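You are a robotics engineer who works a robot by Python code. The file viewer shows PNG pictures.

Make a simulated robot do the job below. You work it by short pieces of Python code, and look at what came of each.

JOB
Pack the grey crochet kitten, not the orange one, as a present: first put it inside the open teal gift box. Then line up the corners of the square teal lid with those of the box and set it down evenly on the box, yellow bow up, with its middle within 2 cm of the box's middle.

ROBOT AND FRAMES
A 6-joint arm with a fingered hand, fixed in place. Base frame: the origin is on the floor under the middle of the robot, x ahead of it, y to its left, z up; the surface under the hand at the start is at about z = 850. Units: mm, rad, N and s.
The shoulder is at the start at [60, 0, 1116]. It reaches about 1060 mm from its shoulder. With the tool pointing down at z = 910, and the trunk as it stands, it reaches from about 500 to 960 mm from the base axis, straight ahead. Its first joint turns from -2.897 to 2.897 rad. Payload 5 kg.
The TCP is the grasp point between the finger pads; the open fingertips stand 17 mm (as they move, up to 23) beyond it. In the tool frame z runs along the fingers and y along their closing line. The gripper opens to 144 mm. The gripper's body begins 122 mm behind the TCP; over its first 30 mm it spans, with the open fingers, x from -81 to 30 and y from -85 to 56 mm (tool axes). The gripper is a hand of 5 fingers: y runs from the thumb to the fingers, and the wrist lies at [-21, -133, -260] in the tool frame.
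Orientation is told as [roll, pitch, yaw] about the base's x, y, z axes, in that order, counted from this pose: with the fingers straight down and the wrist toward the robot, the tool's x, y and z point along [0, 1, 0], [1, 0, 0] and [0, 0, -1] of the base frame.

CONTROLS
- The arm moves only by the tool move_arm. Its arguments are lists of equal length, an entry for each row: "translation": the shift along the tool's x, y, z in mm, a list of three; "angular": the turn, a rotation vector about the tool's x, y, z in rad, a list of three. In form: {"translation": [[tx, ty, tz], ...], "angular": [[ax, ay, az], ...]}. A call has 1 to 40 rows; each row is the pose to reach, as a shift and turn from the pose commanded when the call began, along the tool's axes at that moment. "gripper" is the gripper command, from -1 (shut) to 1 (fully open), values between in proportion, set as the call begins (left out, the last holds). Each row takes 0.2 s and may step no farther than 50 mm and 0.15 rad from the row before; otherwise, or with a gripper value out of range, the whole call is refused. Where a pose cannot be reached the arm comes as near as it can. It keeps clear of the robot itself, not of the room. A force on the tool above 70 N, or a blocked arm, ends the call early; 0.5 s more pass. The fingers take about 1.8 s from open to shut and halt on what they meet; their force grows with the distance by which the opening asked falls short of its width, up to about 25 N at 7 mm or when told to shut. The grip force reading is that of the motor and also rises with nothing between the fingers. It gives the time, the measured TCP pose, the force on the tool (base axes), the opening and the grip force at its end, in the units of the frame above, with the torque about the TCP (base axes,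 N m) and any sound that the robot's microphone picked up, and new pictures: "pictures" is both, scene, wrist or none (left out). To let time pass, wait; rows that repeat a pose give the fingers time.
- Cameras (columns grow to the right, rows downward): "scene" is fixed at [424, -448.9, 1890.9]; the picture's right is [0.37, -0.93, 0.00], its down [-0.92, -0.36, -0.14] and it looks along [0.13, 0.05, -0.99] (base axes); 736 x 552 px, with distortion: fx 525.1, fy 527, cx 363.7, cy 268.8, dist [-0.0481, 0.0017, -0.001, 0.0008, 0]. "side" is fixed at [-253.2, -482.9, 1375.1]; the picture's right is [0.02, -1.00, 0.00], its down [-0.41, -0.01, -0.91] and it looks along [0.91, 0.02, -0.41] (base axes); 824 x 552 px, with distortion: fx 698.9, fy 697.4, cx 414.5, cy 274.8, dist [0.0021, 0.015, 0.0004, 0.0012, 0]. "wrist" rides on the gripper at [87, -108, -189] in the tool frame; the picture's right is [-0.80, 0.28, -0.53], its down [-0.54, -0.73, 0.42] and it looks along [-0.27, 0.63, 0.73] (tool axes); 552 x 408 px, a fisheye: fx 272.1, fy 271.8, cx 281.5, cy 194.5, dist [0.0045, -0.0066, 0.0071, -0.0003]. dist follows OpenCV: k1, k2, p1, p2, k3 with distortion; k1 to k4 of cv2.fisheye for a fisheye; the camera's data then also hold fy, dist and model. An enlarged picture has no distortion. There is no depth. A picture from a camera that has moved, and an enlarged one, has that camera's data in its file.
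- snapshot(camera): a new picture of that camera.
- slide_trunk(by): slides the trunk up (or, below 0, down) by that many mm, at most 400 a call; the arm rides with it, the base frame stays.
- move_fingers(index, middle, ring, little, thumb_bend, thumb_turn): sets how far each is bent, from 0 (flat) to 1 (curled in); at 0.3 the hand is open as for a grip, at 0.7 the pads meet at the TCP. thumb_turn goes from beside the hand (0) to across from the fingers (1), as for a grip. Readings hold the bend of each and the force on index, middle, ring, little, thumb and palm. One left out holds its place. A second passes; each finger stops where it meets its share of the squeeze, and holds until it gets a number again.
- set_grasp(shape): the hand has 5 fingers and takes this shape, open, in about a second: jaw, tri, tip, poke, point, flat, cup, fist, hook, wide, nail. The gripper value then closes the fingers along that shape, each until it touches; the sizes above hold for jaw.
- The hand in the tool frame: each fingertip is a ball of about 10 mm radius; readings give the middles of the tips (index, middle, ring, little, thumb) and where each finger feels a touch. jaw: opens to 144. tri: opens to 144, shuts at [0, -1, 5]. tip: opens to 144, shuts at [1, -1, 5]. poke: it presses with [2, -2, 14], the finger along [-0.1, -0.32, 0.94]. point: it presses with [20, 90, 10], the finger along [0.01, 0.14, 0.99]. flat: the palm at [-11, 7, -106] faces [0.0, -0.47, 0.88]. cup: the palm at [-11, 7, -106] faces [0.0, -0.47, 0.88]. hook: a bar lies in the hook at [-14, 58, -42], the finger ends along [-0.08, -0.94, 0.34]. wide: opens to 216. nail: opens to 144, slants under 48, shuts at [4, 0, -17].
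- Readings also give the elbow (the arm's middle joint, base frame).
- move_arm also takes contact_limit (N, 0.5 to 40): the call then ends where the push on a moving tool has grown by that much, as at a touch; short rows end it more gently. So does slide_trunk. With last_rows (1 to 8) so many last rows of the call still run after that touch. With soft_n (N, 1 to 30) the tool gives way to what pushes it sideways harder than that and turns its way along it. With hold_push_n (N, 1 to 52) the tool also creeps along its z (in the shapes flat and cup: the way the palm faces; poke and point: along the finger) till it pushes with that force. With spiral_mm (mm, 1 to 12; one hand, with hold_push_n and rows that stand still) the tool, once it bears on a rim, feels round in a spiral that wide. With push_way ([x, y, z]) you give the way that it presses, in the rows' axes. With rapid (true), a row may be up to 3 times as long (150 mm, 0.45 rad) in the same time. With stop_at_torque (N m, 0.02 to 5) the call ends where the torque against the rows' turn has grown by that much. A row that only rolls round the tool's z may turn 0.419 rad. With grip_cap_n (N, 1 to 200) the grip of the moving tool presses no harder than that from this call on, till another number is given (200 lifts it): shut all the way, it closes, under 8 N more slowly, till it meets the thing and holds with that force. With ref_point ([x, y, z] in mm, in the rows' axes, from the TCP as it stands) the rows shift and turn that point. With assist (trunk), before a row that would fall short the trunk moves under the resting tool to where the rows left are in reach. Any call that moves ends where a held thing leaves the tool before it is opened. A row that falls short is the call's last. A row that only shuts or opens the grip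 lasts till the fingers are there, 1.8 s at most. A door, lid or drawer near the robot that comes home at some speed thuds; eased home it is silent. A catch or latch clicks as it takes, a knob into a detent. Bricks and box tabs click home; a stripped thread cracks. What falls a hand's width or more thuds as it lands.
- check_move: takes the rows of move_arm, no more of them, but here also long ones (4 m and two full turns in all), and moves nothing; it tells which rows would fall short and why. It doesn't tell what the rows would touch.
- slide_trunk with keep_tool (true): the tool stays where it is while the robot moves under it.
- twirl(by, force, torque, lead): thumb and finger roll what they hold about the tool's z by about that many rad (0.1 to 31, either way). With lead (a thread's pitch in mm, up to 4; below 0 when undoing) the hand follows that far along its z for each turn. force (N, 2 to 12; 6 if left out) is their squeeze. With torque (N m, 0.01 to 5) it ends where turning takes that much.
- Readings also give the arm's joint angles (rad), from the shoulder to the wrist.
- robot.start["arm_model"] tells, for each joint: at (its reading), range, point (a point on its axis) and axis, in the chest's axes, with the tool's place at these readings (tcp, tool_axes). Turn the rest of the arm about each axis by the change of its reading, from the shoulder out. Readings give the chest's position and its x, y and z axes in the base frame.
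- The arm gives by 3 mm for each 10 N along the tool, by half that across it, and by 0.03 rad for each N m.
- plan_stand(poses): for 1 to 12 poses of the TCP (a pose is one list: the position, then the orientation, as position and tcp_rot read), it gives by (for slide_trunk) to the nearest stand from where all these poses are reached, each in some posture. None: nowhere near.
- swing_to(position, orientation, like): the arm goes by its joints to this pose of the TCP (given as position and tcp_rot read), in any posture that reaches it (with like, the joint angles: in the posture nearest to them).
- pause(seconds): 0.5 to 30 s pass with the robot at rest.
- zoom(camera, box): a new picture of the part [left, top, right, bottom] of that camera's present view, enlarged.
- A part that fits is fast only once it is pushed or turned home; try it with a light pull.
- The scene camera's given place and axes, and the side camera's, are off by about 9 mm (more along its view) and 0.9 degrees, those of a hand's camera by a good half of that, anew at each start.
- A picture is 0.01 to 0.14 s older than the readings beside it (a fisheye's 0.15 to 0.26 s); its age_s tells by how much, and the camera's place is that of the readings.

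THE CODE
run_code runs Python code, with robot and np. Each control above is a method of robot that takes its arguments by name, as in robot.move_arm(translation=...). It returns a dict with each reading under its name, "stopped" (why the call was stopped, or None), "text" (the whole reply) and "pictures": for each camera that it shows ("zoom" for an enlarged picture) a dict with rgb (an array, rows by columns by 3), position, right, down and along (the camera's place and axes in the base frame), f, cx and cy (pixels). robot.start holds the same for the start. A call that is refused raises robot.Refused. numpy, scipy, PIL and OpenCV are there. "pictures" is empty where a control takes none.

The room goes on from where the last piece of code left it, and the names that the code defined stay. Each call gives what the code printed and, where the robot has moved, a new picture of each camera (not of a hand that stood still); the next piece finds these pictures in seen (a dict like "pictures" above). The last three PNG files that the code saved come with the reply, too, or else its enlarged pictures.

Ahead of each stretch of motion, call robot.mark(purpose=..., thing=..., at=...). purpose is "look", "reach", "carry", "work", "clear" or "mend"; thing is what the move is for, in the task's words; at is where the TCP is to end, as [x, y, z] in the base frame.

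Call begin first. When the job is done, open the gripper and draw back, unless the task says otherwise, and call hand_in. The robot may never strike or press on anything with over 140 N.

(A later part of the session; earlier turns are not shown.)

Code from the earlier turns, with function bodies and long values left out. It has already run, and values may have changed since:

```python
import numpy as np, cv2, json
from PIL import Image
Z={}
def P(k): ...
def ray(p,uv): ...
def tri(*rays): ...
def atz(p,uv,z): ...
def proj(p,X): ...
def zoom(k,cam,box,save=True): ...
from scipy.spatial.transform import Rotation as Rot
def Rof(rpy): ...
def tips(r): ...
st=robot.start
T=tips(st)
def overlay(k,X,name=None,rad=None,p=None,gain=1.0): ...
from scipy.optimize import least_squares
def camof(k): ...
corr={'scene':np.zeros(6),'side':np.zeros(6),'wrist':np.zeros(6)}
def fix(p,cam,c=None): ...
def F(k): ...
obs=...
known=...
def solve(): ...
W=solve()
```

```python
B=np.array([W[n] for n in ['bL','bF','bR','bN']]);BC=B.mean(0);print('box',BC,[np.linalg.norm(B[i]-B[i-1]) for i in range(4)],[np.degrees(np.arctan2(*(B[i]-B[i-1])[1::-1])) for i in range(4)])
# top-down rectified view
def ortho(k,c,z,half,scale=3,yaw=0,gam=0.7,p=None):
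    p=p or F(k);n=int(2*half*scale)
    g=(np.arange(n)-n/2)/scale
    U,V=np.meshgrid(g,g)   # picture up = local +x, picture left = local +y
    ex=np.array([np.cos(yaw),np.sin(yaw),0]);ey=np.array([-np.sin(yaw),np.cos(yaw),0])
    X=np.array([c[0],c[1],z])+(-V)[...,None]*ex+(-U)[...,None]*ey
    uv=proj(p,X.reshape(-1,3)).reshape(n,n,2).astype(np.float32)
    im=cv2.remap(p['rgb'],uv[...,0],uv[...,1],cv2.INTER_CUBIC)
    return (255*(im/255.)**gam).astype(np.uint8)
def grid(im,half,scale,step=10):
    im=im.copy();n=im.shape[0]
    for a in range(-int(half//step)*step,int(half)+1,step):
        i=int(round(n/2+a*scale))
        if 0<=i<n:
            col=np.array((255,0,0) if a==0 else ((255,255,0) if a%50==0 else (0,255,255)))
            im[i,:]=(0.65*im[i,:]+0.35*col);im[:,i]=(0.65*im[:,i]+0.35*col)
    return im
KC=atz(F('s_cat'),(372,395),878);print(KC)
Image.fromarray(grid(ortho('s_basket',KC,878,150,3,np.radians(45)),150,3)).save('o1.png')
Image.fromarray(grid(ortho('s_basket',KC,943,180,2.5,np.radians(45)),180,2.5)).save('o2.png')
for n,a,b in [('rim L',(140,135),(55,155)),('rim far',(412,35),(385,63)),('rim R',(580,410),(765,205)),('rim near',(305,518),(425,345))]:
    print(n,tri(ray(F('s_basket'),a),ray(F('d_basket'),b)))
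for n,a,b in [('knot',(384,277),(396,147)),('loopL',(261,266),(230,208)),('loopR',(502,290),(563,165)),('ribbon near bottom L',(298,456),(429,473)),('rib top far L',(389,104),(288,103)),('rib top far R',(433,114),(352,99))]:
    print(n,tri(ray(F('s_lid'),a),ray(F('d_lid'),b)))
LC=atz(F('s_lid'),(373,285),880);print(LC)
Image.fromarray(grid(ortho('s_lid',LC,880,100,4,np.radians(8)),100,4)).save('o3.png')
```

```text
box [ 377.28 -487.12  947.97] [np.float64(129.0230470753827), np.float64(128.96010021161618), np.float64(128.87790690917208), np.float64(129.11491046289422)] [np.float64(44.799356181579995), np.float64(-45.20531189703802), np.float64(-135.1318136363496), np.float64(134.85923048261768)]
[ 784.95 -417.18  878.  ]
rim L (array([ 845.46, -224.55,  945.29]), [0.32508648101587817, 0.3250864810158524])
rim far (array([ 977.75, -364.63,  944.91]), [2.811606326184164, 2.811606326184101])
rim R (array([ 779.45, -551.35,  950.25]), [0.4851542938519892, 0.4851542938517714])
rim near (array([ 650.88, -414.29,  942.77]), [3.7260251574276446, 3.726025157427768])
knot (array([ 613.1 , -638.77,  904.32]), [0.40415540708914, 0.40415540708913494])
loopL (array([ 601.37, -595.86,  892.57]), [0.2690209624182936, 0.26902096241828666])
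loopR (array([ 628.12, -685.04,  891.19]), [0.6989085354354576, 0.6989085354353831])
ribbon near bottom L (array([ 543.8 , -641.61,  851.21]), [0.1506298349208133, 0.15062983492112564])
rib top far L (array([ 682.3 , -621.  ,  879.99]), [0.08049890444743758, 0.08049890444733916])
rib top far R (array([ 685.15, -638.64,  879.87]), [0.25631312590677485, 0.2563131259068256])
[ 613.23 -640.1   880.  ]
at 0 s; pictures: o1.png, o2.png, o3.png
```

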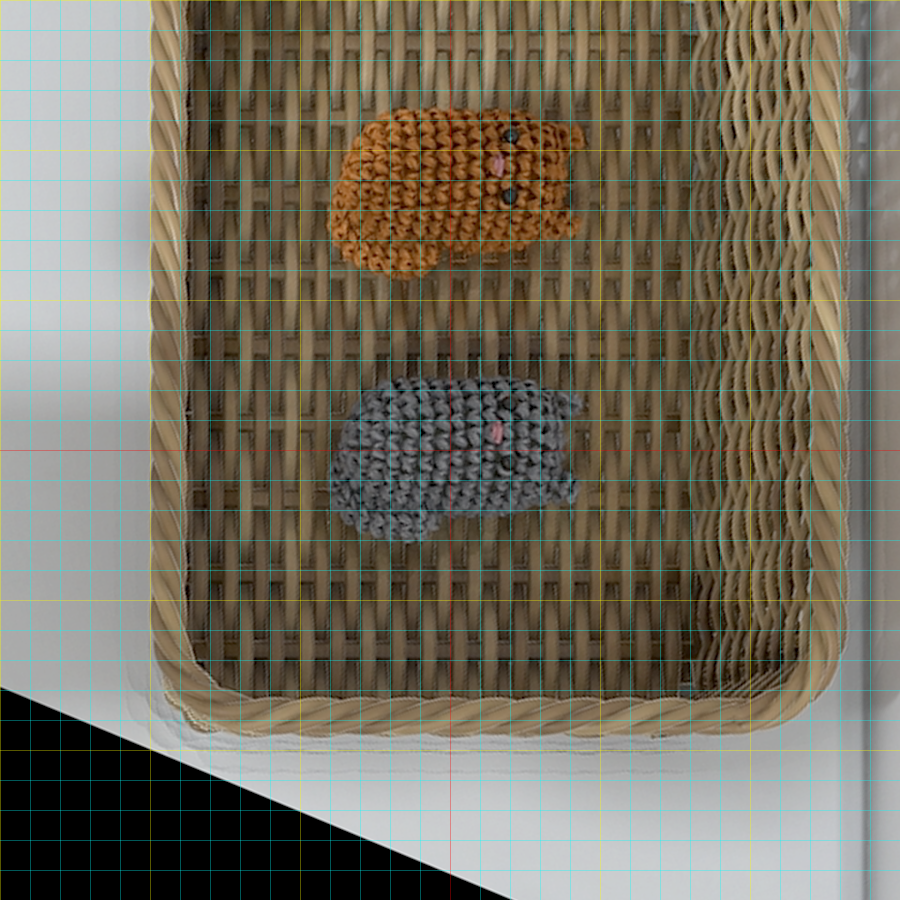

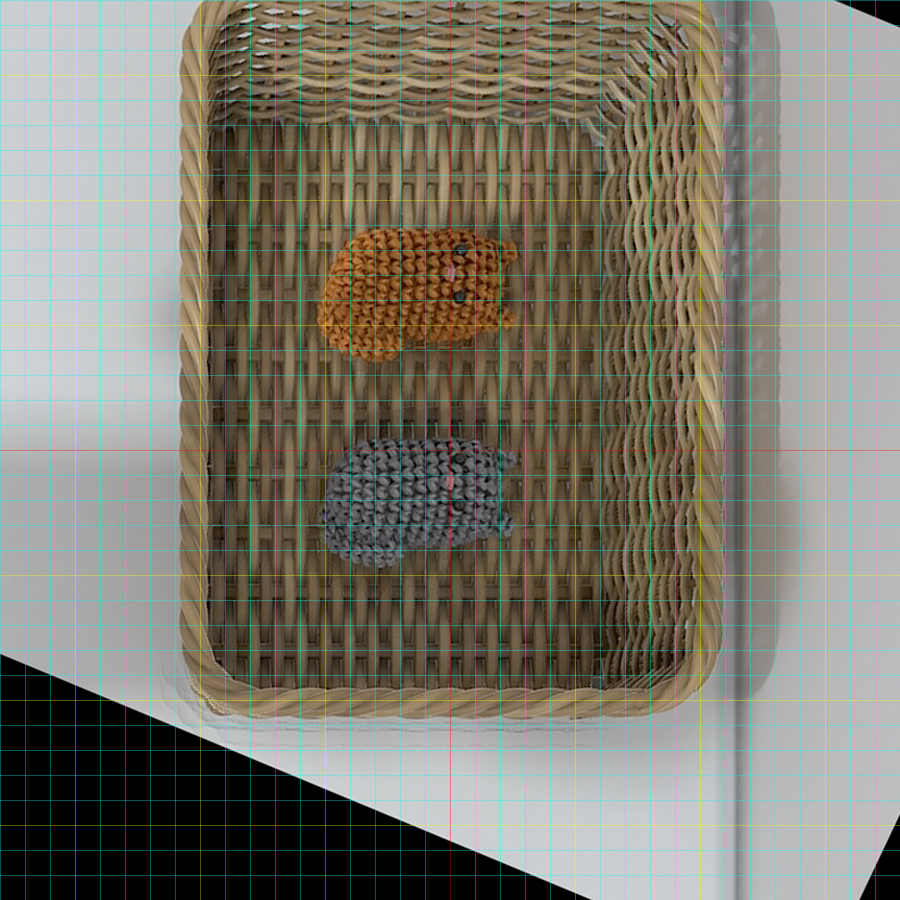

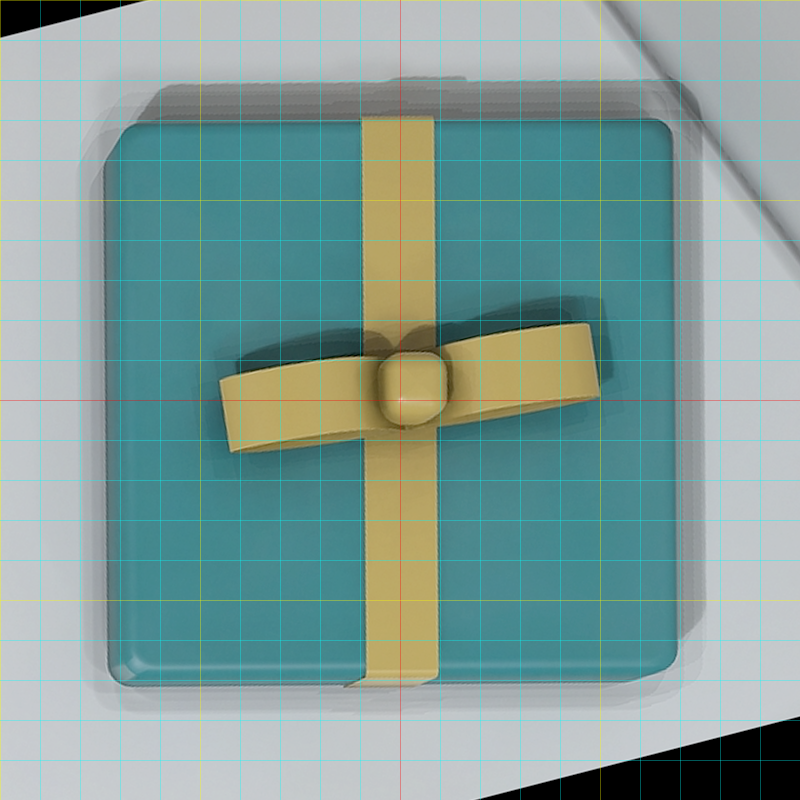

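```python
def totool(X,r): return (np.atleast_2d(X)-np.array(r['position']))@Rof(r['tcp_rot'])
def atx(k,uv,x,r=st):
    o,d=ray(F(k),uv);R=Rof(r['tcp_rot']);o=totool(o,r)[0];d=d@R
    return o+d*(x-o[0])/d[0]
X,e=tri(ray(F('d0_hand'),(398,172)),ray(F('s0_hand'),(387,168)));print('index PIP -x cap',totool(X,st),e)
zoom('w0_f','wrist',[270,90,450,230],save=False)
zoom('w0_t','wrist',[215,170,455,390],save=False)
zoom('d0_h2','side',[170,0,330,140],save=False)
for k in ['w0_f','w0_t','d0_h2']:
    im=(255*(P(k)['rgb']/255.)**0.5).astype(np.uint8)
    Image.fromarray(im).save(k+'.png')
```

```text
index PIP -x cap [[ -7.39  88.71 -46.61]] [15.452889963273563, 15.452889963273593]
at 0 s; pictures: w0_f.png, w0_t.png, d0_h2.png
```

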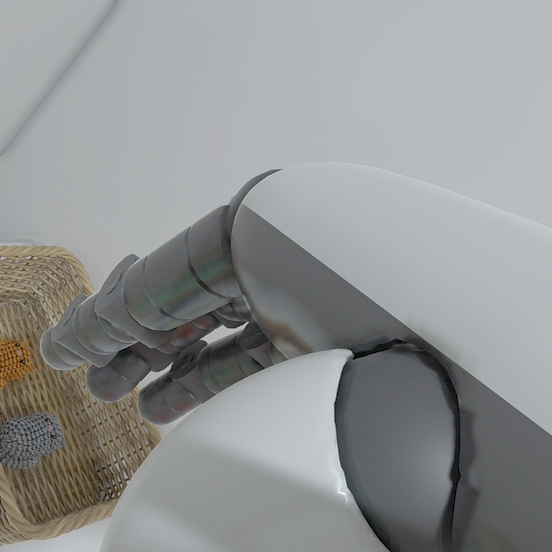

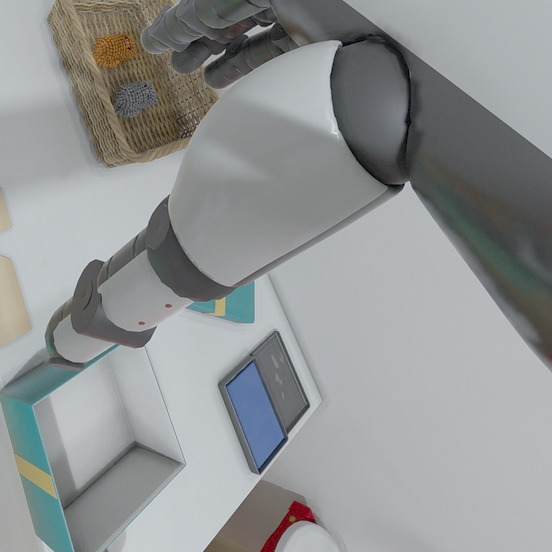

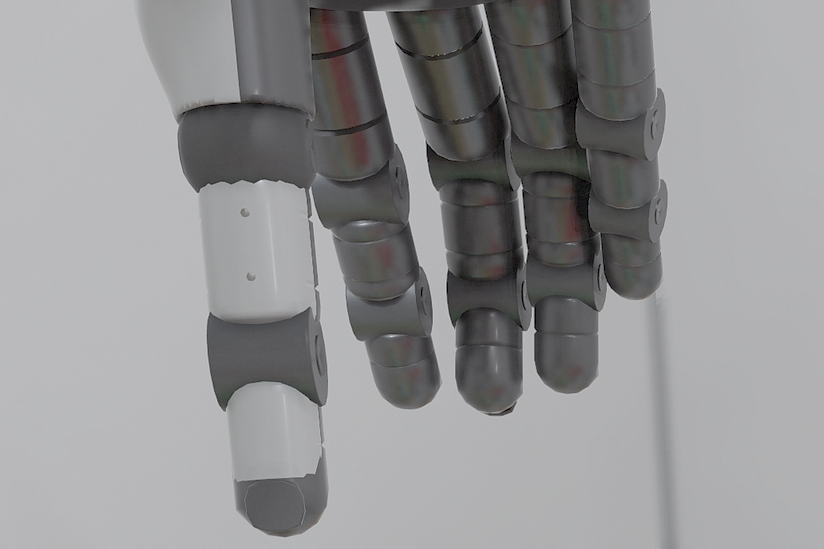

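```python
def joint(o1,o2,w,ax=np.array([1,0,0.])):
    a=Rof(st['tcp_rot'])@ax
    r1=ray(F(o1[0]),o1[1]);r2=ray(F(o2[0]),o2[1])
    X,e=tri((r1[0]-w*a,r1[1]),(r2[0]+w*a,r2[1]))
    return totool(X,st)[0],e
ax=np.array([0.98,0,0.2])
print('idx PIP',joint(('w0_basket',(410,103)),('d0_hand',(398,172)),12.5,ax))
print('idx DIP',joint(('w0_basket',(340,168)),('d0_hand',(423,283)),12,ax))
print('th IP',joint(('w0_box',(224,178)),('d0_hand',(326,335)),13.5,np.array([1,0,0.])))
print('th MP',joint(('w0_t',(157,236)),('d0_hand',(318,135)),15,np.array([1,0,0.])))
for x in (-20,-23,-26): print('mid PIP',atx('s0_hand',(387,168),x))
print('th ball',tri(ray(F('w0_t'),(372,108)),ray(F('w0_f'),(395,440))))
for x in (0,5,10,15): print('th base',atx('w0_t',(368,112),x), 'idx MCP', atx('w0_f',(270,235),x+15))
```

```text
idx PIP (array([ 12.24,  63.25, -51.  ]), [2.407288823363014, 2.4072888233626366])
idx DIP (array([  8.98,  70.8 , -17.24]), [2.4715334041700836, 2.4715334041700516])
th IP (array([  2.23, -74.73, -27.71]), [0.6678076648139422, 0.6678076648139065])
th MP (array([  5.1 , -62.2 , -74.52]), [0.767090047727697, 0.7670900477278938])
mid PIP [-20.    94.42 -34.8 ]
mid PIP [-23.    91.34 -47.2 ]
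mid PIP [-26.    88.26 -59.59]
th ball (array([ 375.92, -193.93, 1420.96]), [9.965414349294352e-12, 9.86178564942763e-12])
th base [   0.    -27.48 -127.05] idx MCP [  15.    39.3 -109.2]
th base [   5.   -32.1 -130.3] idx MCP [  20.     29.11 -114.36]
th base [  10.    -36.71 -133.56] idx MCP [  25.     18.91 -119.53]
th base [  15.    -41.32 -136.81] idx MCP [  30.      8.72 -124.69]
at 0 s; pictures: none, as the robot has not moved
```

```python
from scipy.spatial.transform import Slerp
cur={'p':np.array(st['position'],float),'R':Rof([0,0,0])}
def rows_to(ps,Rs):
    p0,Rc=cur['p'],cur['R']
    return dict(translation=[(Rc.T@(p-p0)).tolist() for p in ps],angular=[Rot.from_matrix(Rc.T@R).as_rotvec().tolist() for R in Rs])
d=np.radians
u=np.array([1,1,0])/2**.5;v=np.array([-1,1,0])/2**.5
G=KC+1*u-3*v
for name,p,rpy in [('pre',G+[0,0,130],[0,0,d(45)]),('grasp',G,[0,0,d(45)]),('box',[377,-487,885],[0,0,0]),('boxhi',[377,-487,1020],[0,0,0]),
                   ('lid8',[613.5,-639.8,870],[0,0,d(8.6)]),('lid-81',[613.5,-639.8,870],[0,0,d(-81.4)]),('on-45',[377,-487,940],[0,0,d(-45)]),('on-135',[377,-487,940],[0,0,d(-135)])]:
    r=robot.check_move(**rows_to([np.array(p,float)],[Rof(rpy)]))
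    print(name,p,r['text'])
    print('   ',robot.plan_stand(poses=[list(map(float,p))+list(map(float,rpy))])['text'])
```

```text
pre [ 787.77 -418.59 1008.  ] would fall short: row 1 (row 1: the arm is stretched; short by 88.0 mm and 0.175 rad; no clear posture reaches the last pose from here; it does with the tool turned by [-0.367, -0.367, 0.0] rad about the base axes; with assist the robot looks for a place from which the rows are in reach)
fingertips at the last pose, as now bent (base frame): [[836.0, -355.0, 1003.0], [855.0, -372.0, 1002.0], [872.0, -388.0, 1008.0], [885.0, -405.0, 1034.0], [727.0, -477.0, 1005.0]]
    by: None
grasp [ 787.77 -418.59  878.  ] would fall short: row 1 (row 1: the arm is stretched; short by 80.0 mm and 0.122 rad; no clear posture reaches the last pose from here; it does with the tool turned by [-0.367, -0.367, 0.0] rad about the base axes; with assist the robot looks for a place from which the rows are in reach)
fingertips at the last pose, as now bent (base frame): [[836.0, -355.0, 873.0], [855.0, -372.0, 872.0], [872.0, -388.0, 878.0], [885.0, -405.0, 904.0], [727.0, -477.0, 875.0]]
    by: None
box [377, -487, 885] every row is in reach
fingertips at the last pose, as now bent (base frame): [[456.0, -478.0, 880.0], [457.0, -503.0, 879.0], [458.0, -526.0, 885.0], [455.0, -548.0, 911.0], [292.0, -487.0, 882.0]]
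    by: 0.0
boxhi [377, -487, 1020] every row is in reach
fingertips at the last pose, as now bent (base frame): [[456.0, -478.0, 1015.0], [457.0, -503.0, 1014.0], [458.0, -526.0, 1020.0], [455.0, -548.0, 1046.0], [292.0, -487.0, 1017.0]]
    by: 0.0
lid8 [613.5, -639.8, 870] would fall short: row 1 (row 1: the arm is stretched; short by 45.0 mm and 0.017 rad; no clear posture reaches the last pose from here; it does with the tool turned by [-0.314, -0.419, 0.0] rad about the base axes; with assist the robot looks for a place from which the rows are in reach)
fingertips at the last pose, as now bent (base frame): [[690.0, -619.0, 865.0], [695.0, -644.0, 864.0], [699.0, -666.0, 870.0], [700.0, -688.0, 896.0], [529.0, -652.0, 867.0]]
    by: None
lid-81 [613.5, -639.8, 870] every row is in reach
fingertips at the last pose, as now bent (base frame): [[632.0, -719.0, 865.0], [608.0, -723.0, 864.0], [585.0, -728.0, 870.0], [563.0, -728.0, 896.0], [599.0, -558.0, 867.0]]
    by: 0.0
on-45 [377, -487, 940] every row is in reach
fingertips at the last pose, as now bent (base frame): [[438.0, -538.0, 935.0], [421.0, -556.0, 934.0], [406.0, -573.0, 940.0], [388.0, -587.0, 966.0], [316.0, -428.0, 937.0]]
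    by: 0.0
on-135 [377, -487, 940] every row is in reach
fingertips at the last pose, as now bent (base frame): [[324.0, -551.0, 935.0], [305.0, -534.0, 934.0], [289.0, -518.0, 940.0], [275.0, -501.0, 966.0], [433.0, -428.0, 937.0]]
    by: 0.0
at 0 s; pictures: scene, wrist, side
```

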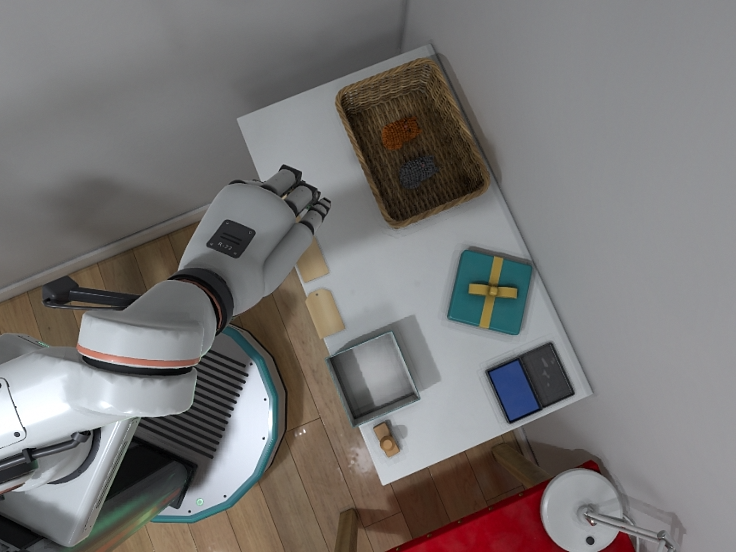

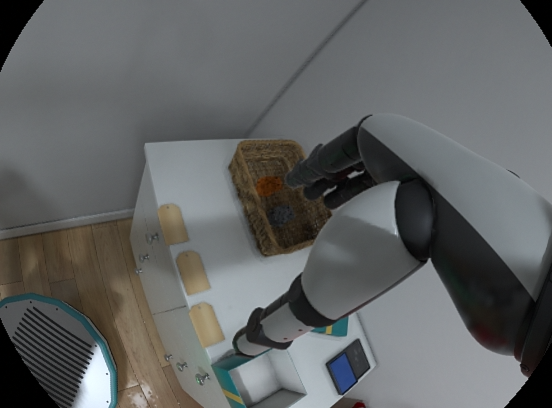

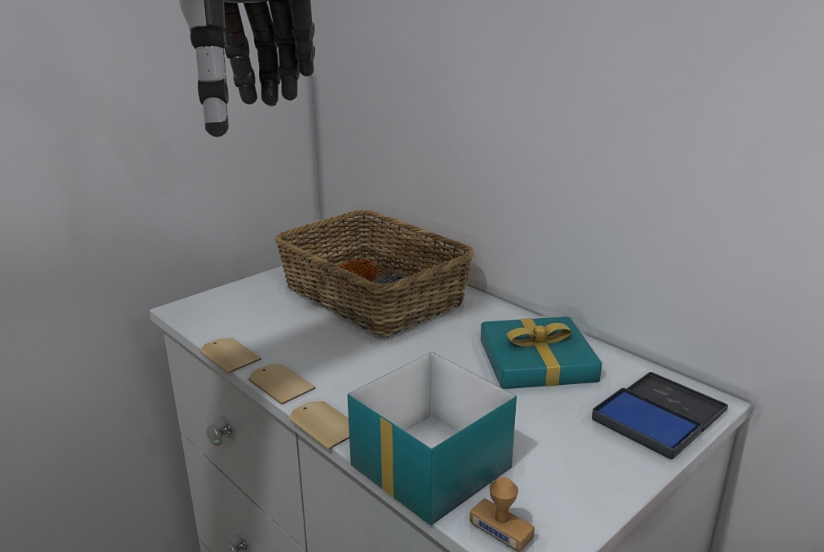

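```python
def Rg(yaw,ty=0,tx=0):
    # yaw, then lean about tool y (ty>0: hand leans to tool +x side), then about tool x (tx>0: hand leans to the thumb side)
    return Rof([0,0,d(yaw)])@Rot.from_rotvec([0,-d(ty),0]).as_matrix()@Rot.from_rotvec([-d(tx),0,0]).as_matrix()
for ty,tx in [(15,5),(18,5),(20,5),(23,5)]:
    R=Rg(44,ty,tx)
    wr=G+R@np.array([-21,-133,-260.])
    r=robot.check_move(**rows_to([G-130*R[:,2],G-60*R[:,2],G],[R]*3))
    print(ty,tx,R[:,2],wr,np.linalg.norm(wr-[60,0,1116]),r['text'][:200])
c=KC+42*u+5*v
for z in range(848,870,2):
    a=cv2.cvtColor(ortho('s_cat',c,z,12,4,d(45)),cv2.COLOR_RGB2GRAY).astype(float)
    b=cv2.cvtColor(ortho('w0_cat',c,z,12,4,d(45)),cv2.COLOR_RGB2GRAY).astype(float)
    a=a-cv2.GaussianBlur(a,(0,0),12);b=b-cv2.GaussianBlur(b,(0,0),12)
    print(z,round(np.corrcoef(a.ravel(),b.ravel())[0,1],2),end='; ')
```

```text
15 5 [ 0.24 -0.12 -0.96] [ 645.77 -494.9  1122.42] 766.8748732009428 every row is in reach
fingertips at the last pose, as now bent (base frame): [[838.0, -356.0, 878.0], [855.0, -373.0, 884.0], [870.0, -387.0, 896.0], [876.0, -401.0, 926.0], [728.0, -478.0, 869.0]]
18 5 [ 0.28 -0.16 -0.95] [ 636.93 -485.74 1119.8 ] 754.1917895072143 every row is in reach
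fingertips at the last pose, as now bent (base frame): [[838.0, -356.0, 878.0], [855.0, -372.0, 885.0], [869.0, -386.0, 897.0], [875.0, -399.0, 929.0], [728.0, -478.0, 869.0]]
20 5 [ 0.3  -0.18 -0.94] [ 631.09 -479.7  1117.68] 745.8249585782208 every row is in reach
fingertips at the last pose, as now bent (base frame): [[838.0, -356.0, 877.0], [855.0, -372.0, 885.0], [869.0, -386.0, 899.0], [873.0, -398.0, 930.0], [729.0, -479.0, 869.0]]
23 5 [ 0.33 -0.22 -0.92] [ 622.44 -470.74 1113.96] 733.4396687975138 every row is in reach
fingertips at the last pose, as now bent (base frame): [[838.0, -356.0, 877.0], [855.0, -372.0, 886.0], [868.0, -385.0, 900.0], [871.0, -396.0, 933.0], [729.0, -479.0, 869.0]]
848 -0.36; 850 -0.46; 852 -0.35; 854 0.03; 856 0.53; 858 0.67; 860 0.35; 862 0.0; 864 -0.11; 866 -0.16; 868 -0.49;
at 0 s; pictures: scene, wrist, side
```

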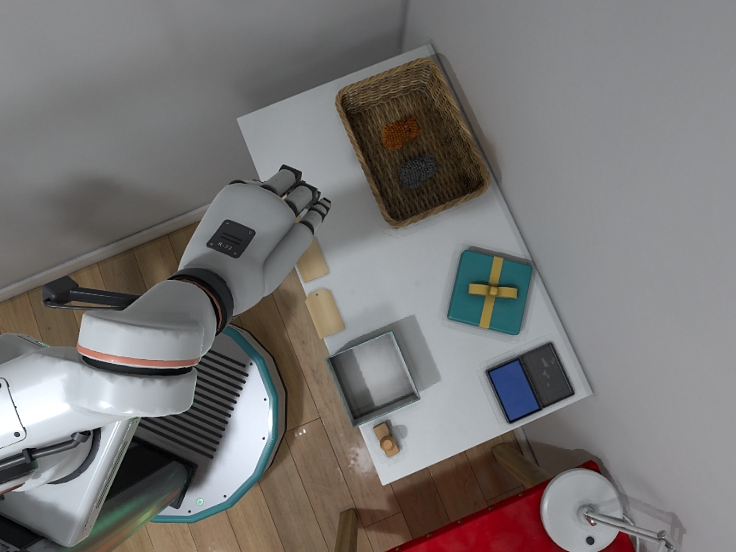

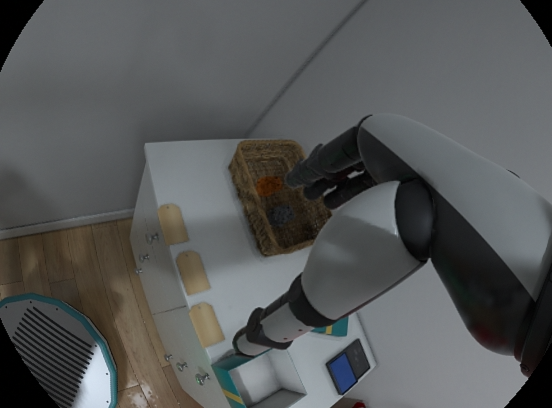

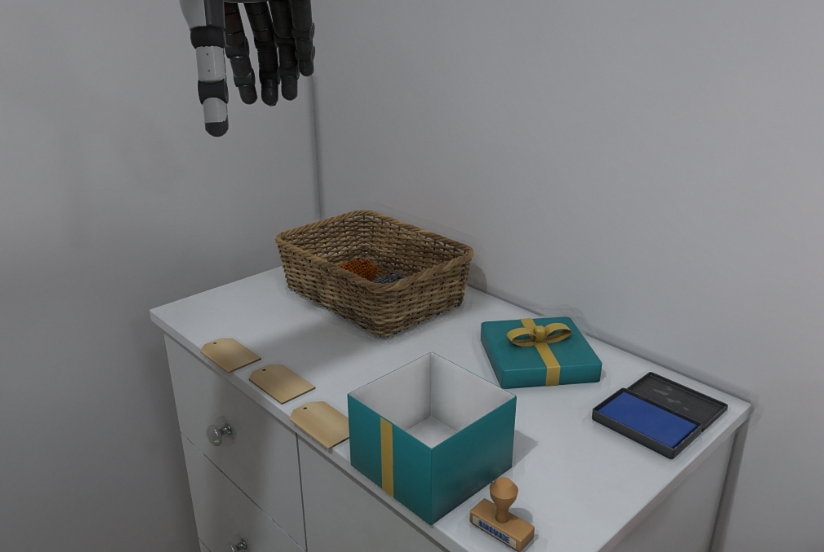

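```python
def brief(r):
    for k in ['stopped','time','position','tcp_rot','force','wrist_torque','opening','grasp_force','bend','finger forces','fingertips','joint angles','elbow','chest position']:
        print(k,':',r.get(k))
    ex=[k for k in r if k not in st and k!='pictures']
    for k in ex: print(k,':',r[k])
def bez(pts,t):
    pts=[np.array(p,float) for p in pts]
    while len(pts)>1: pts=[a+(b-a)*t for a,b in zip(pts[:-1],pts[1:])]
    return pts[0]
def path(ctrl,R1,step=40,astep=0.12,rot=(0,1),n=None):
    """smooth Bezier path from the commanded pose through control points; turn within the share rot of the way"""
    pts=[cur['p']]+[np.array(c,float) for c in ctrl]
    tt=np.linspace(0,1,400);C=np.array([bez(pts,t) for t in tt])
    s=np.r_[0,np.cumsum(np.linalg.norm(np.diff(C,axis=0),axis=1))];L=s[-1]
    sl=Slerp([0,1],Rot.from_matrix([cur['R'],R1]))
    for N in ([n] if n else range(2,41)):
        x=np.arange(1,N+1)/N
        e=0.25*x+0.75*(0.5-0.5*np.cos(np.pi*x))
        ps=np.array([[np.interp(a*L,s,C[:,j]) for j in range(3)] for a in e]) if L>1e-6 else np.tile(pts[0],(N,1))
        w=np.clip((e-rot[0])/(rot[1]-rot[0]),0,1)
        if rot!=(0,1): w=0.5*w+0.5*(0.5-0.5*np.cos(np.pi*w))
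        Rs=sl(w).as_matrix()
        dp=np.linalg.norm(np.diff(np.vstack([cur['p'],ps]),axis=0),axis=1).max()
        RR=[cur['R']]+list(Rs);da=max(Rot.from_matrix(a.T@b).magnitude() for a,b in zip(RR[:-1],RR[1:]))
        if dp<=step and da<=astep: break
    return list(ps),list(Rs)
def go(ps,Rs,**kw):
    global last
    r=robot.move_arm(**rows_to(ps,Rs),**kw)
    if r['stopped']: cur['p']=np.array(r['position'],float);cur['R']=Rof(r['tcp_rot'])
    else: cur['p']=np.array(ps[-1],float);cur['R']=Rs[-1]
    last=r
    print('cmd',cur['p'],'err',np.array(r['position'])-cur['p'],'rot err',np.degrees(Rot.from_matrix(cur['R'].T@Rof(r['tcp_rot'])).as_rotvec()))
    return r
RK=Rg(44,18,4)
G=KC+0.5*u-3*v-10*RK[:,2]
PRE=G-115*RK[:,2]
ps,Rs=path([PRE-140*RK[:,2],PRE],RK,step=45)
print(len(ps),G,PRE,robot.check_move(**rows_to(ps,Rs))['text'][:100])
robot.mark(purpose='reach',thing='grey crochet kitten',at=G.tolist())
r=robot.set_grasp(shape='tri');brief(r)
r=go(ps,Rs,gripper=-0.08);brief(r)
```

```text
13 [ 784.78 -417.21  887.49] [ 754.38 -397.29  996.59] every row is in reach
fingertips at the last pose, as now bent (base frame): [[804.0, -335.0, 995.0]
stopped : None
time : 0.9
position : [483.7, -280.8, 1237.2]
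tcp_rot : [0.002, 0.0, -0.002]
force : [-0.7, -0.8, 0.8]
wrist_torque : [-0.01, 0.0, -0.02]
opening : 143.8
grasp_force : 0.0
bend : [0.3, 0.3, 0.94, 0.93, 0.31, 0.97]
finger forces : [0.0, 0.0, 0.0, 0.0, 0.1, 0.1]
fingertips : [[13.6, 80.8, 5.4], [-12.9, 82.2, 6.4], [-37.1, -10.6, -75.8], [-52.3, -12.4, -80.4], [0.1, -83.2, 2.6]]
joint angles : [0.808, -0.093, 0.0, 1.696, 0.138, 1.312, -1.304]
elbow : [63.2, -3.5, 1473.5]
chest position : [0.6, 0.2, 1116.4]
cmd [ 754.38 -397.29  996.59] err [-1.68 -0.11  0.81] rot err [0.1  0.04 0.06]
stopped : None
time : 4.7
position : [752.7, -397.4, 997.4]
tcp_rot : [-0.314, -0.065, 0.788]
force : [0.0, 0.7, 0.5]
wrist_torque : [-0.01, -0.03, 0.01]
opening : 66.2
grasp_force : 0.0
bend : [0.52, 0.52, 0.95, 0.96, 0.52, 1.0]
finger forces : [0.0, 0.0, 0.1, 0.1, 0.0, 0.0]
fingertips : [[12.1, 43.1, 6.0], [-13.0, 43.0, 4.9], [-34.4, -9.7, -78.9], [-52.0, -12.4, -88.7], [0.4, -43.3, 4.0]]
joint angles : [0.7, 0.911, 0.0, 0.899, 0.426, 1.285, -2.234]
elbow : [292.4, -195.1, 1300.6]
chest position : [1.5, -2.3, 1115.6]
joints allow a turn about the tool's z of : [1.222, -0.175]
at 5 s; pictures: scene, wrist, side
```

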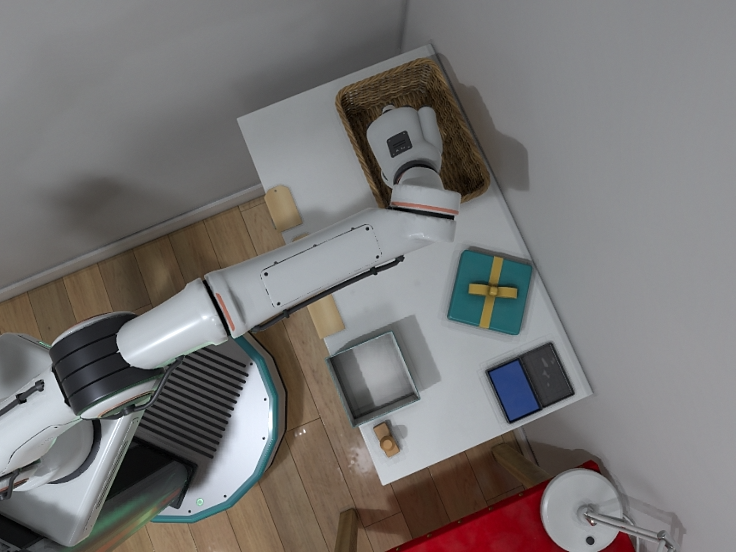

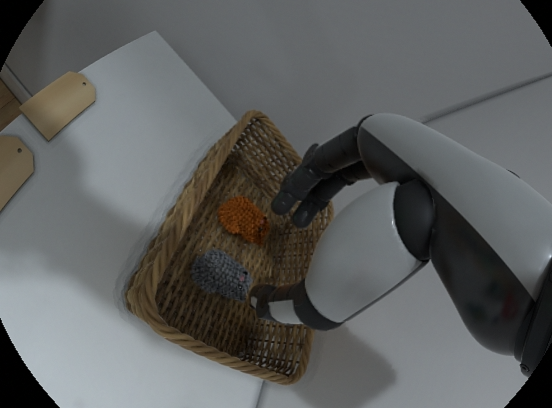

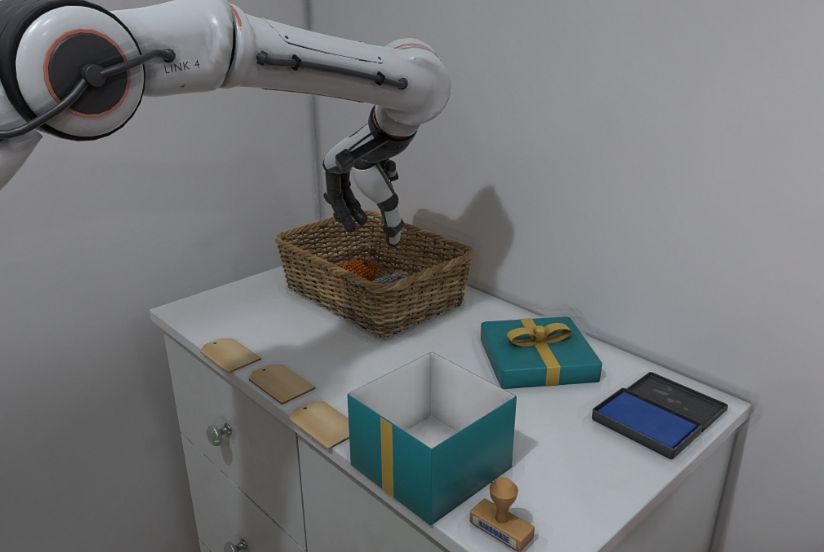

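```python
r1=last
zoom('w1_cat','wrist',[175,170,335,330],save=False)
zoom('d1_hand','side',[290,100,450,290],save=False)
T1=tips(r1)
G2=KC+0.5*u-3*v-5*RK[:,2]
TG=G2+np.array(r1['fingertips'])@RK.T
print(TG, [( (t-KC)@u,(t-KC)@v) for t in TG])
overlay('w1_cat',np.vstack([T1[[0,1,4]],TG[[0,1,4]]]),rad=10,p=F('w1_cat'),gain=1.7)
print(proj(F('w1_cat'),np.array([W[n] for n in ['oeA','oeB','geA','geB']])))
overlay('d1_hand',T1,rad=10,p=F('d1_hand'),gain=1.7)
```

```text
[[ 809.97 -380.31  876.17]
 [ 826.2  -397.36  884.96]
 [ 781.16 -434.81  967.59]
 [ 788.3  -447.07  982.14]
 [ 756.47 -449.18  875.95]] [(np.float64(43.76988098264468), np.float64(8.375149378942238)), (np.float64(43.182684220268854), np.float64(-15.152769524146326)), (np.float64(-15.149824358972124), np.float64(-9.789973674633043)), (np.float64(-18.766767365731134), np.float64(-23.504744258633394)), (np.float64(-42.76196083568003), np.float64(-2.4895821085831757))]
[[325.42 155.55]
 [310.93 189.73]
 [264.18 330.21]
 [246.25 378.01]]
at 5 s; pictures: w1_cat_o.png, d1_hand_o.png
```

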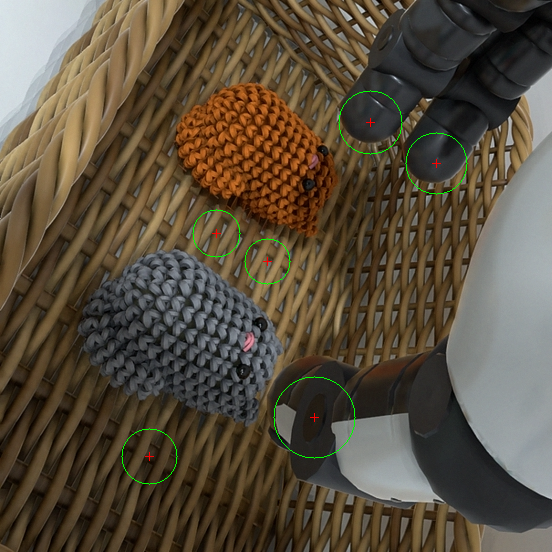

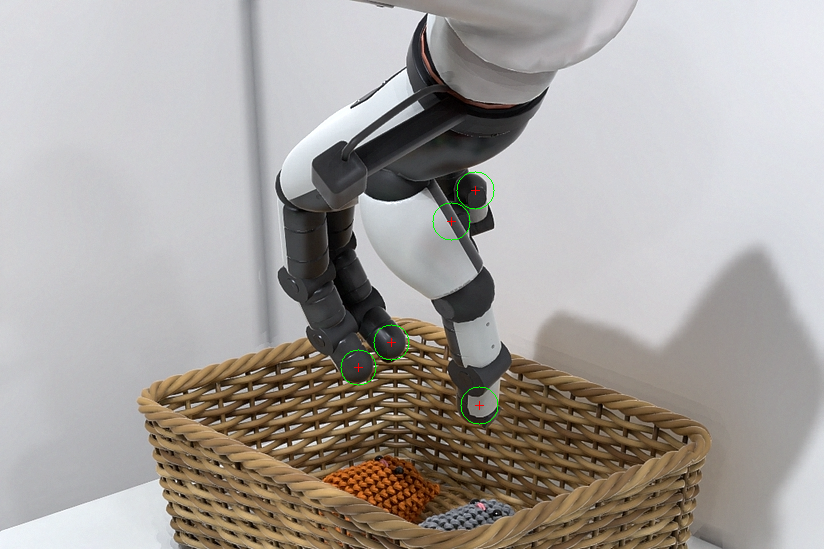

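```python
obs['oeA']['w1_cat']=(323,150);obs['oeB']['w1_cat']=(309,184);obs['geA']['w1_cat']=(261,324);obs['geB']['w1_cat']=(243,371)
known+=[('d1_hand',T1[0],(358,366)),('d1_hand',T1[1],(390,341)),('d1_hand',T1[3],(473,187)),('w1_cat',T1[0],(369,115)),('w1_cat',T1[1],(435,157))]
W=solve()
for n in ['oeA','oeB','geA','geB','bL','bF','bR','bN','tL','tR']: print(n,W[n])
for x in (24,28,32):
    print(x,'PIP',atx('d1_hand',(289,283),x,r1),'DIP',atx('d1_hand',(317,338),x-3,r1),'thIP',atx('d1_hand',(455,375),x-12,r1),'thMP',atx('d1_hand',(447,308),x-8,r1))
zoom('w1_h','wrist',[235,105,435,335],save=False)
zoom('d1_h2','side',[305,140,425,255],save=False)
zoom('s1_h','scene',[350,85,470,195],save=False)
for k in ['w1_h','d1_h2','s1_h']:
    im=(255*(P(k)['rgb']/255.)**0.5).astype(np.uint8)
    Image.fromarray(im).save(k+'.png')
```

```text
scene [ 5.32 -0.22 -1.66] [-0.05 -0.37 -1.14]
side [ 4.49 -3.58 -6.  ] [-0.07 -0.18  0.05]
wrist [-0.55  3.34  2.5 ] [0.05 0.26 0.07]
rms 0.5340330918292553 2.2157699135059126
oeA [ 863.45 -357.86  897.69]
oeB [ 849.97 -371.39  896.01]
geA [ 801.72 -419.74  897.53]
geB [ 787.66 -433.28  897.32]
bL [ 376.18 -396.63  947.71]
bF [ 467.68 -487.9   947.45]
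bR [ 376.5  -579.43  947.77]
bN [ 284.83 -488.14  947.9 ]
tL [755.84 -21.5  849.41]
tR [ 510.27 -901.57  849.28]
24 PIP [ 24.    69.23 -46.96] DIP [ 21.    63.38 -10.69] thIP [ 12.   -44.75 -22.53] thMP [ 16.   -58.89 -72.12]
28 PIP [ 28.    62.15 -51.86] DIP [ 25.    56.4  -15.87] thIP [ 16.   -50.69 -27.51] thMP [ 20.   -64.76 -76.72]
32 PIP [ 32.    55.08 -56.75] DIP [ 29.    49.42 -21.04] thIP [ 20.   -56.63 -32.49] thMP [ 24.   -70.63 -81.32]
at 5 s; pictures: w1_h.png, d1_h2.png, s1_h.png
```

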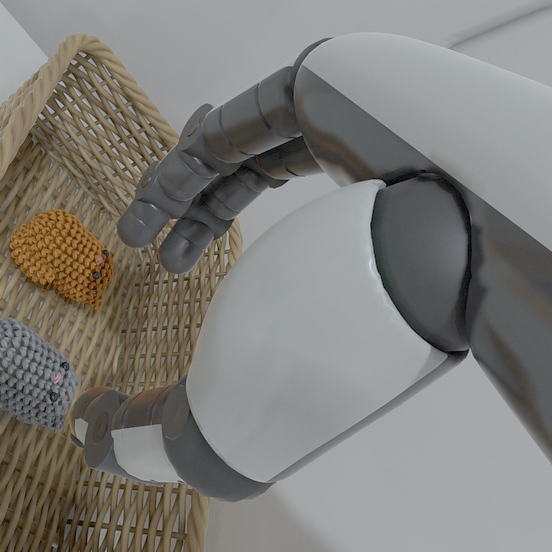

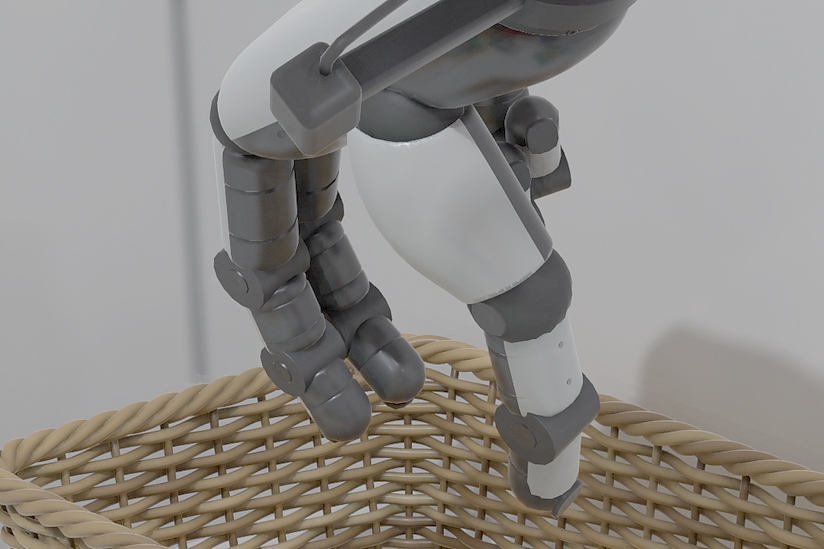

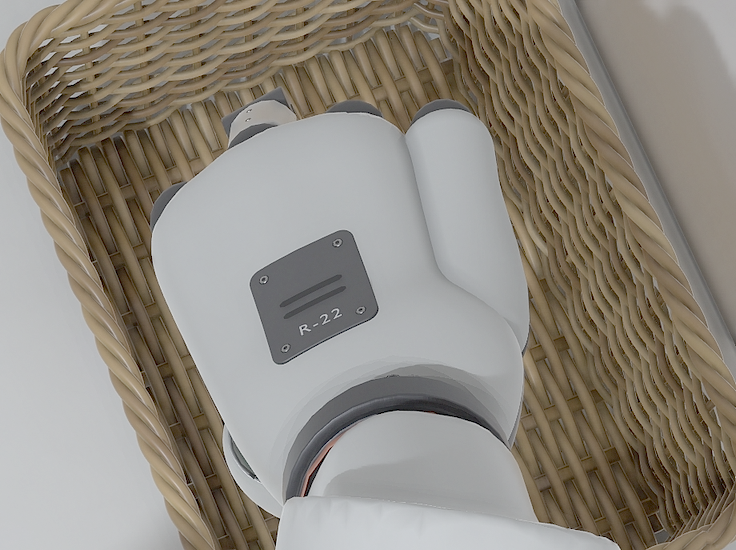

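```python
cur['p']=np.array(last['position'],float)
KC2=KC+(np.mean([W['geA'],W['geB']],0)-np.array([795.24,-427.68,898.3]))
G=KC2+(-0.3)*u-3*v-4.2*RK[:,2];print(G)
ps,Rs=path([G-60*RK[:,2],G],RK,step=22)
print(len(ps))
robot.mark(purpose='reach',thing='grey crochet kitten',at=G.tolist())
r=go(ps,Rs);brief(r)
r2=r
zoom('w2_cat','wrist',[190,130,360,340],save=False)
Image.fromarray((255*(P('w2_cat')['rgb']/255.)**0.6).astype(np.uint8)).save('w2_cat.png')
```

```text
[ 785.19 -417.61  881.11]
8
cmd [ 785.19 -417.61  881.11] err [-0.49 -0.29 -0.01] rot err [0.18 0.16 0.1 ]
stopped : None
time : 6.8
position : [784.7, -417.9, 881.1]
tcp_rot : [-0.312, -0.064, 0.787]
force : [-0.2, -0.1, -0.4]
wrist_torque : [0.02, 0.0, 0.0]
opening : 66.2
grasp_force : 0.1
bend : [0.52, 0.52, 0.95, 0.96, 0.52, 1.0]
finger forces : [0.0, 0.1, 0.0, 0.0, 0.1, 0.0]
fingertips : [[12.1, 43.1, 6.0], [-13.0, 43.0, 4.9], [-34.4, -9.7, -78.9], [-52.0, -12.4, -88.7], [0.4, -43.3, 4.0]]
joint angles : [0.696, 1.206, 0.0, 0.648, 0.457, 1.243, -2.251]
elbow : [323.6, -222.3, 1206.2]
chest position : [1.7, -2.5, 1115.7]
joints allow a turn about the tool's z of : [1.047, 0.0]
at 7 s; pictures: scene, wrist, side, w2_cat.png
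```

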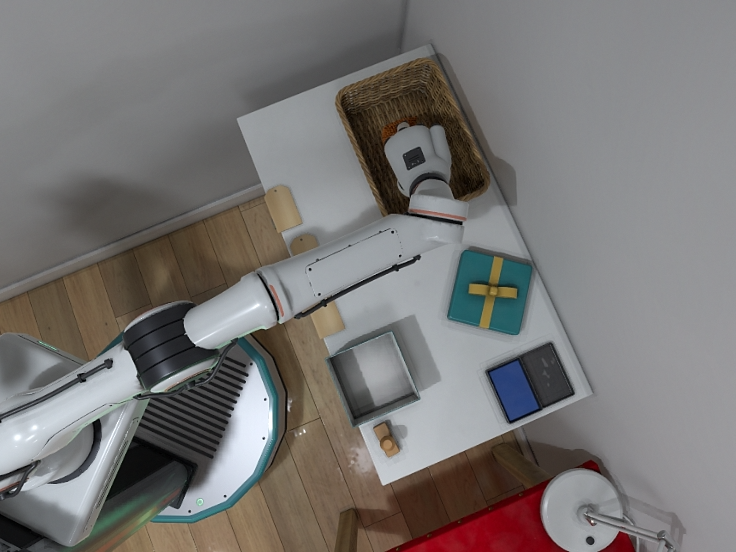

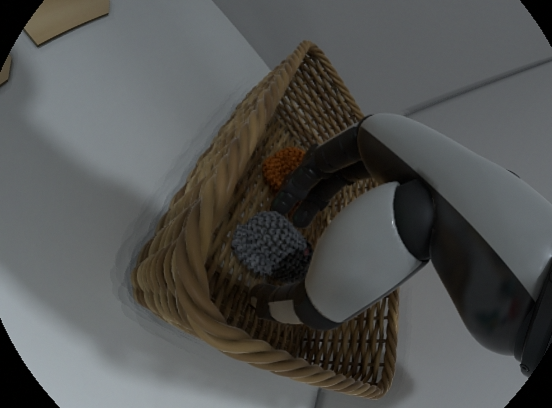

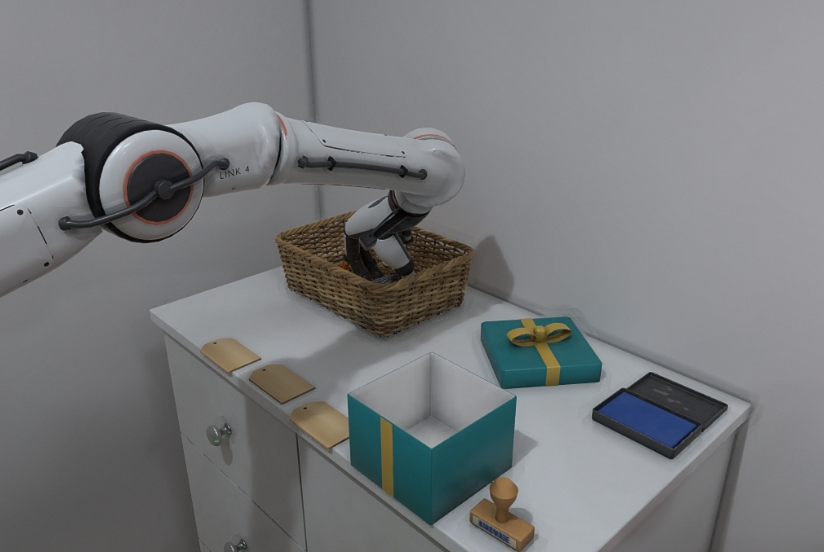

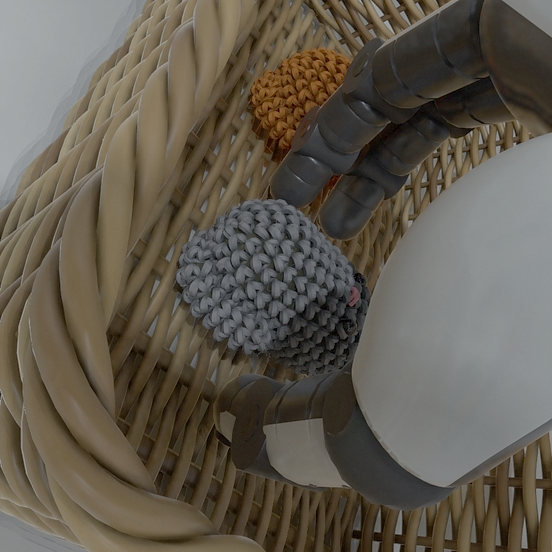

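```python
r=go([cur['p']],[cur['R']],gripper=-1,grip_cap_n=10);brief(r);print(r['text'])
r3=r
```

```text
cmd [ 785.19 -417.61  881.11] err [-0.39 -0.39  0.29] rot err [0.12 0.1  0.11]
stopped : None
time : 8.5
position : [784.8, -418.0, 881.4]
tcp_rot : [-0.313, -0.065, 0.787]
force : [0.8, 0.1, 1.7]
wrist_torque : [0.03, 0.01, 0.0]
opening : 28.3
grasp_force : 0.1
bend : [0.63, 0.62, 0.95, 0.96, 0.6, 1.0]
finger forces : [0.0, 0.0, 0.0, 0.0, 0.0, 0.1]
fingertips : [[12.9, 21.9, 5.2], [-13.4, 22.8, 6.2], [-34.4, -9.7, -78.9], [-52.0, -12.4, -88.7], [0.3, -32.7, 5.0]]
joint angles : [0.696, 1.204, 0.0, 0.649, 0.459, 1.241, -2.253]
elbow : [323.6, -222.3, 1206.2]
chest position : [1.7, -2.4, 1115.7]
mean force : [0.0, 0.32, 0.29]
joints allow a turn about the tool's z of : [1.047, 0.0]
time: 8.5
position: [784.8, -418.0, 881.4]
tcp_rot: [-0.313, -0.065, 0.787]
force: [0.8, 0.1, 1.7]
mean force: [0.0, 0.32, 0.29]
wrist_torque: [0.03, 0.01, 0.0]
opening: 28.3
grasp_force: 0.1
shape: tri
bend: [0.63, 0.62, 0.95, 0.96, 0.6, 1.0]
finger forces: [0.0, 0.0, 0.0, 0.0, 0.0, 0.1]
fingertips: [[12.9, 21.9, 5.2], [-13.4, 22.8, 6.2], [-34.4, -9.7, -78.9], [-52.0, -12.4, -88.7], [0.3, -32.7, 5.0]]
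joint angles: [0.696, 1.204, 0.0, 0.649, 0.459, 1.241, -2.253]
elbow: [323.6, -222.3, 1206.2]
joints allow a turn about the tool's z of: [1.047, 0.0]
trunk travel left (down, up): [-525.0, 65.0]
chest position: [1.7, -2.4, 1115.7]
chest axes: [[1.0, 0.0, -0.0015], [0.0, 1.0, 0.001], [0.0015, -0.001, 1.0]]
at 8 s; pictures: scene, wrist, side
```

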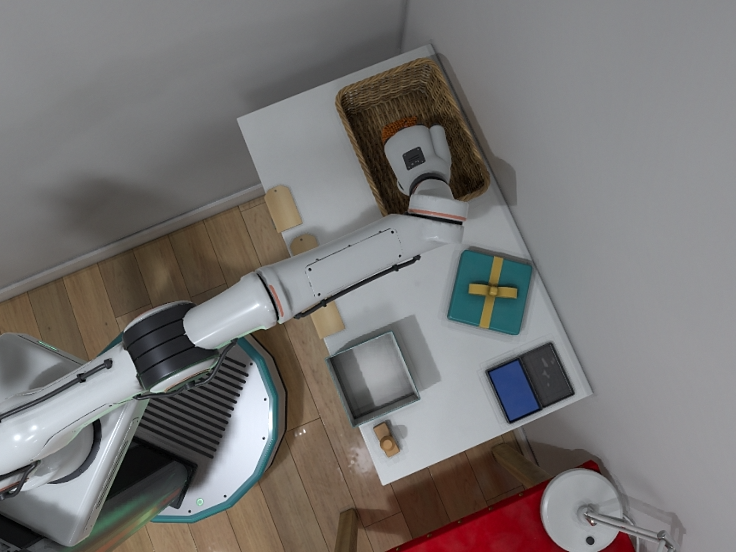

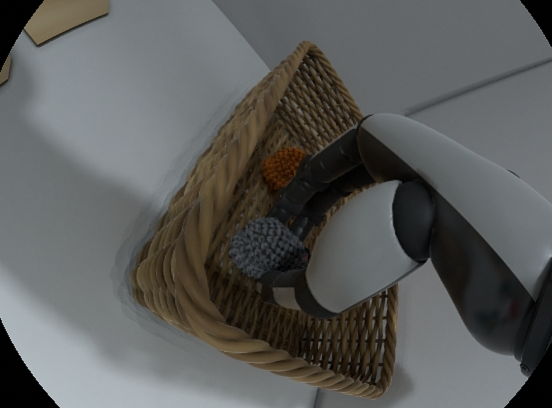

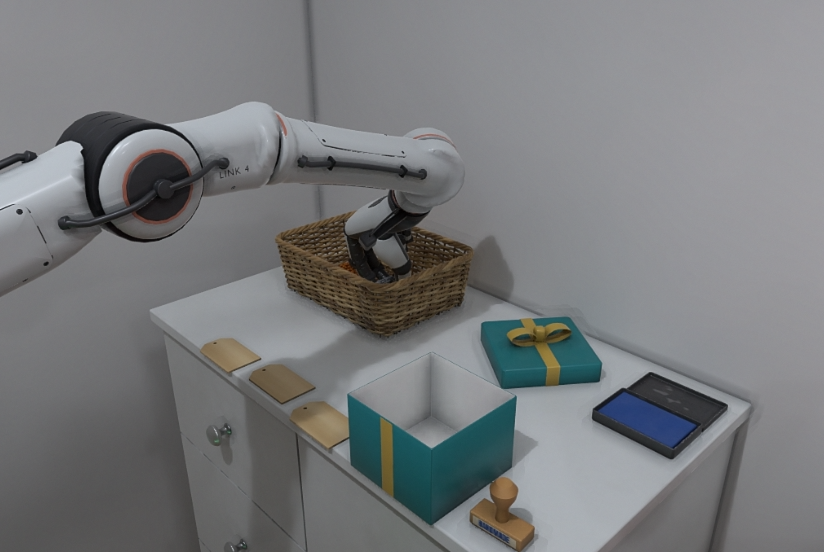

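```python
zoom('w3_cat','wrist',[190,130,360,340],save=False)
Image.fromarray((255*(P('w3_cat')['rgb']/255.)**0.6).astype(np.uint8)).save('w3_cat.png')
print(Z['w3_cat']['text'])
zoom('d3_cat','side',[325,225,435,300],save=False)
Image.fromarray((255*(P('d3_cat')['rgb']/255.)**0.6).astype(np.uint8)).save('d3_cat.png')
```

```text
2.33 times; it has an f, cx and cy of its own
at 9 s; pictures: w3_cat.png, d3_cat.png
```

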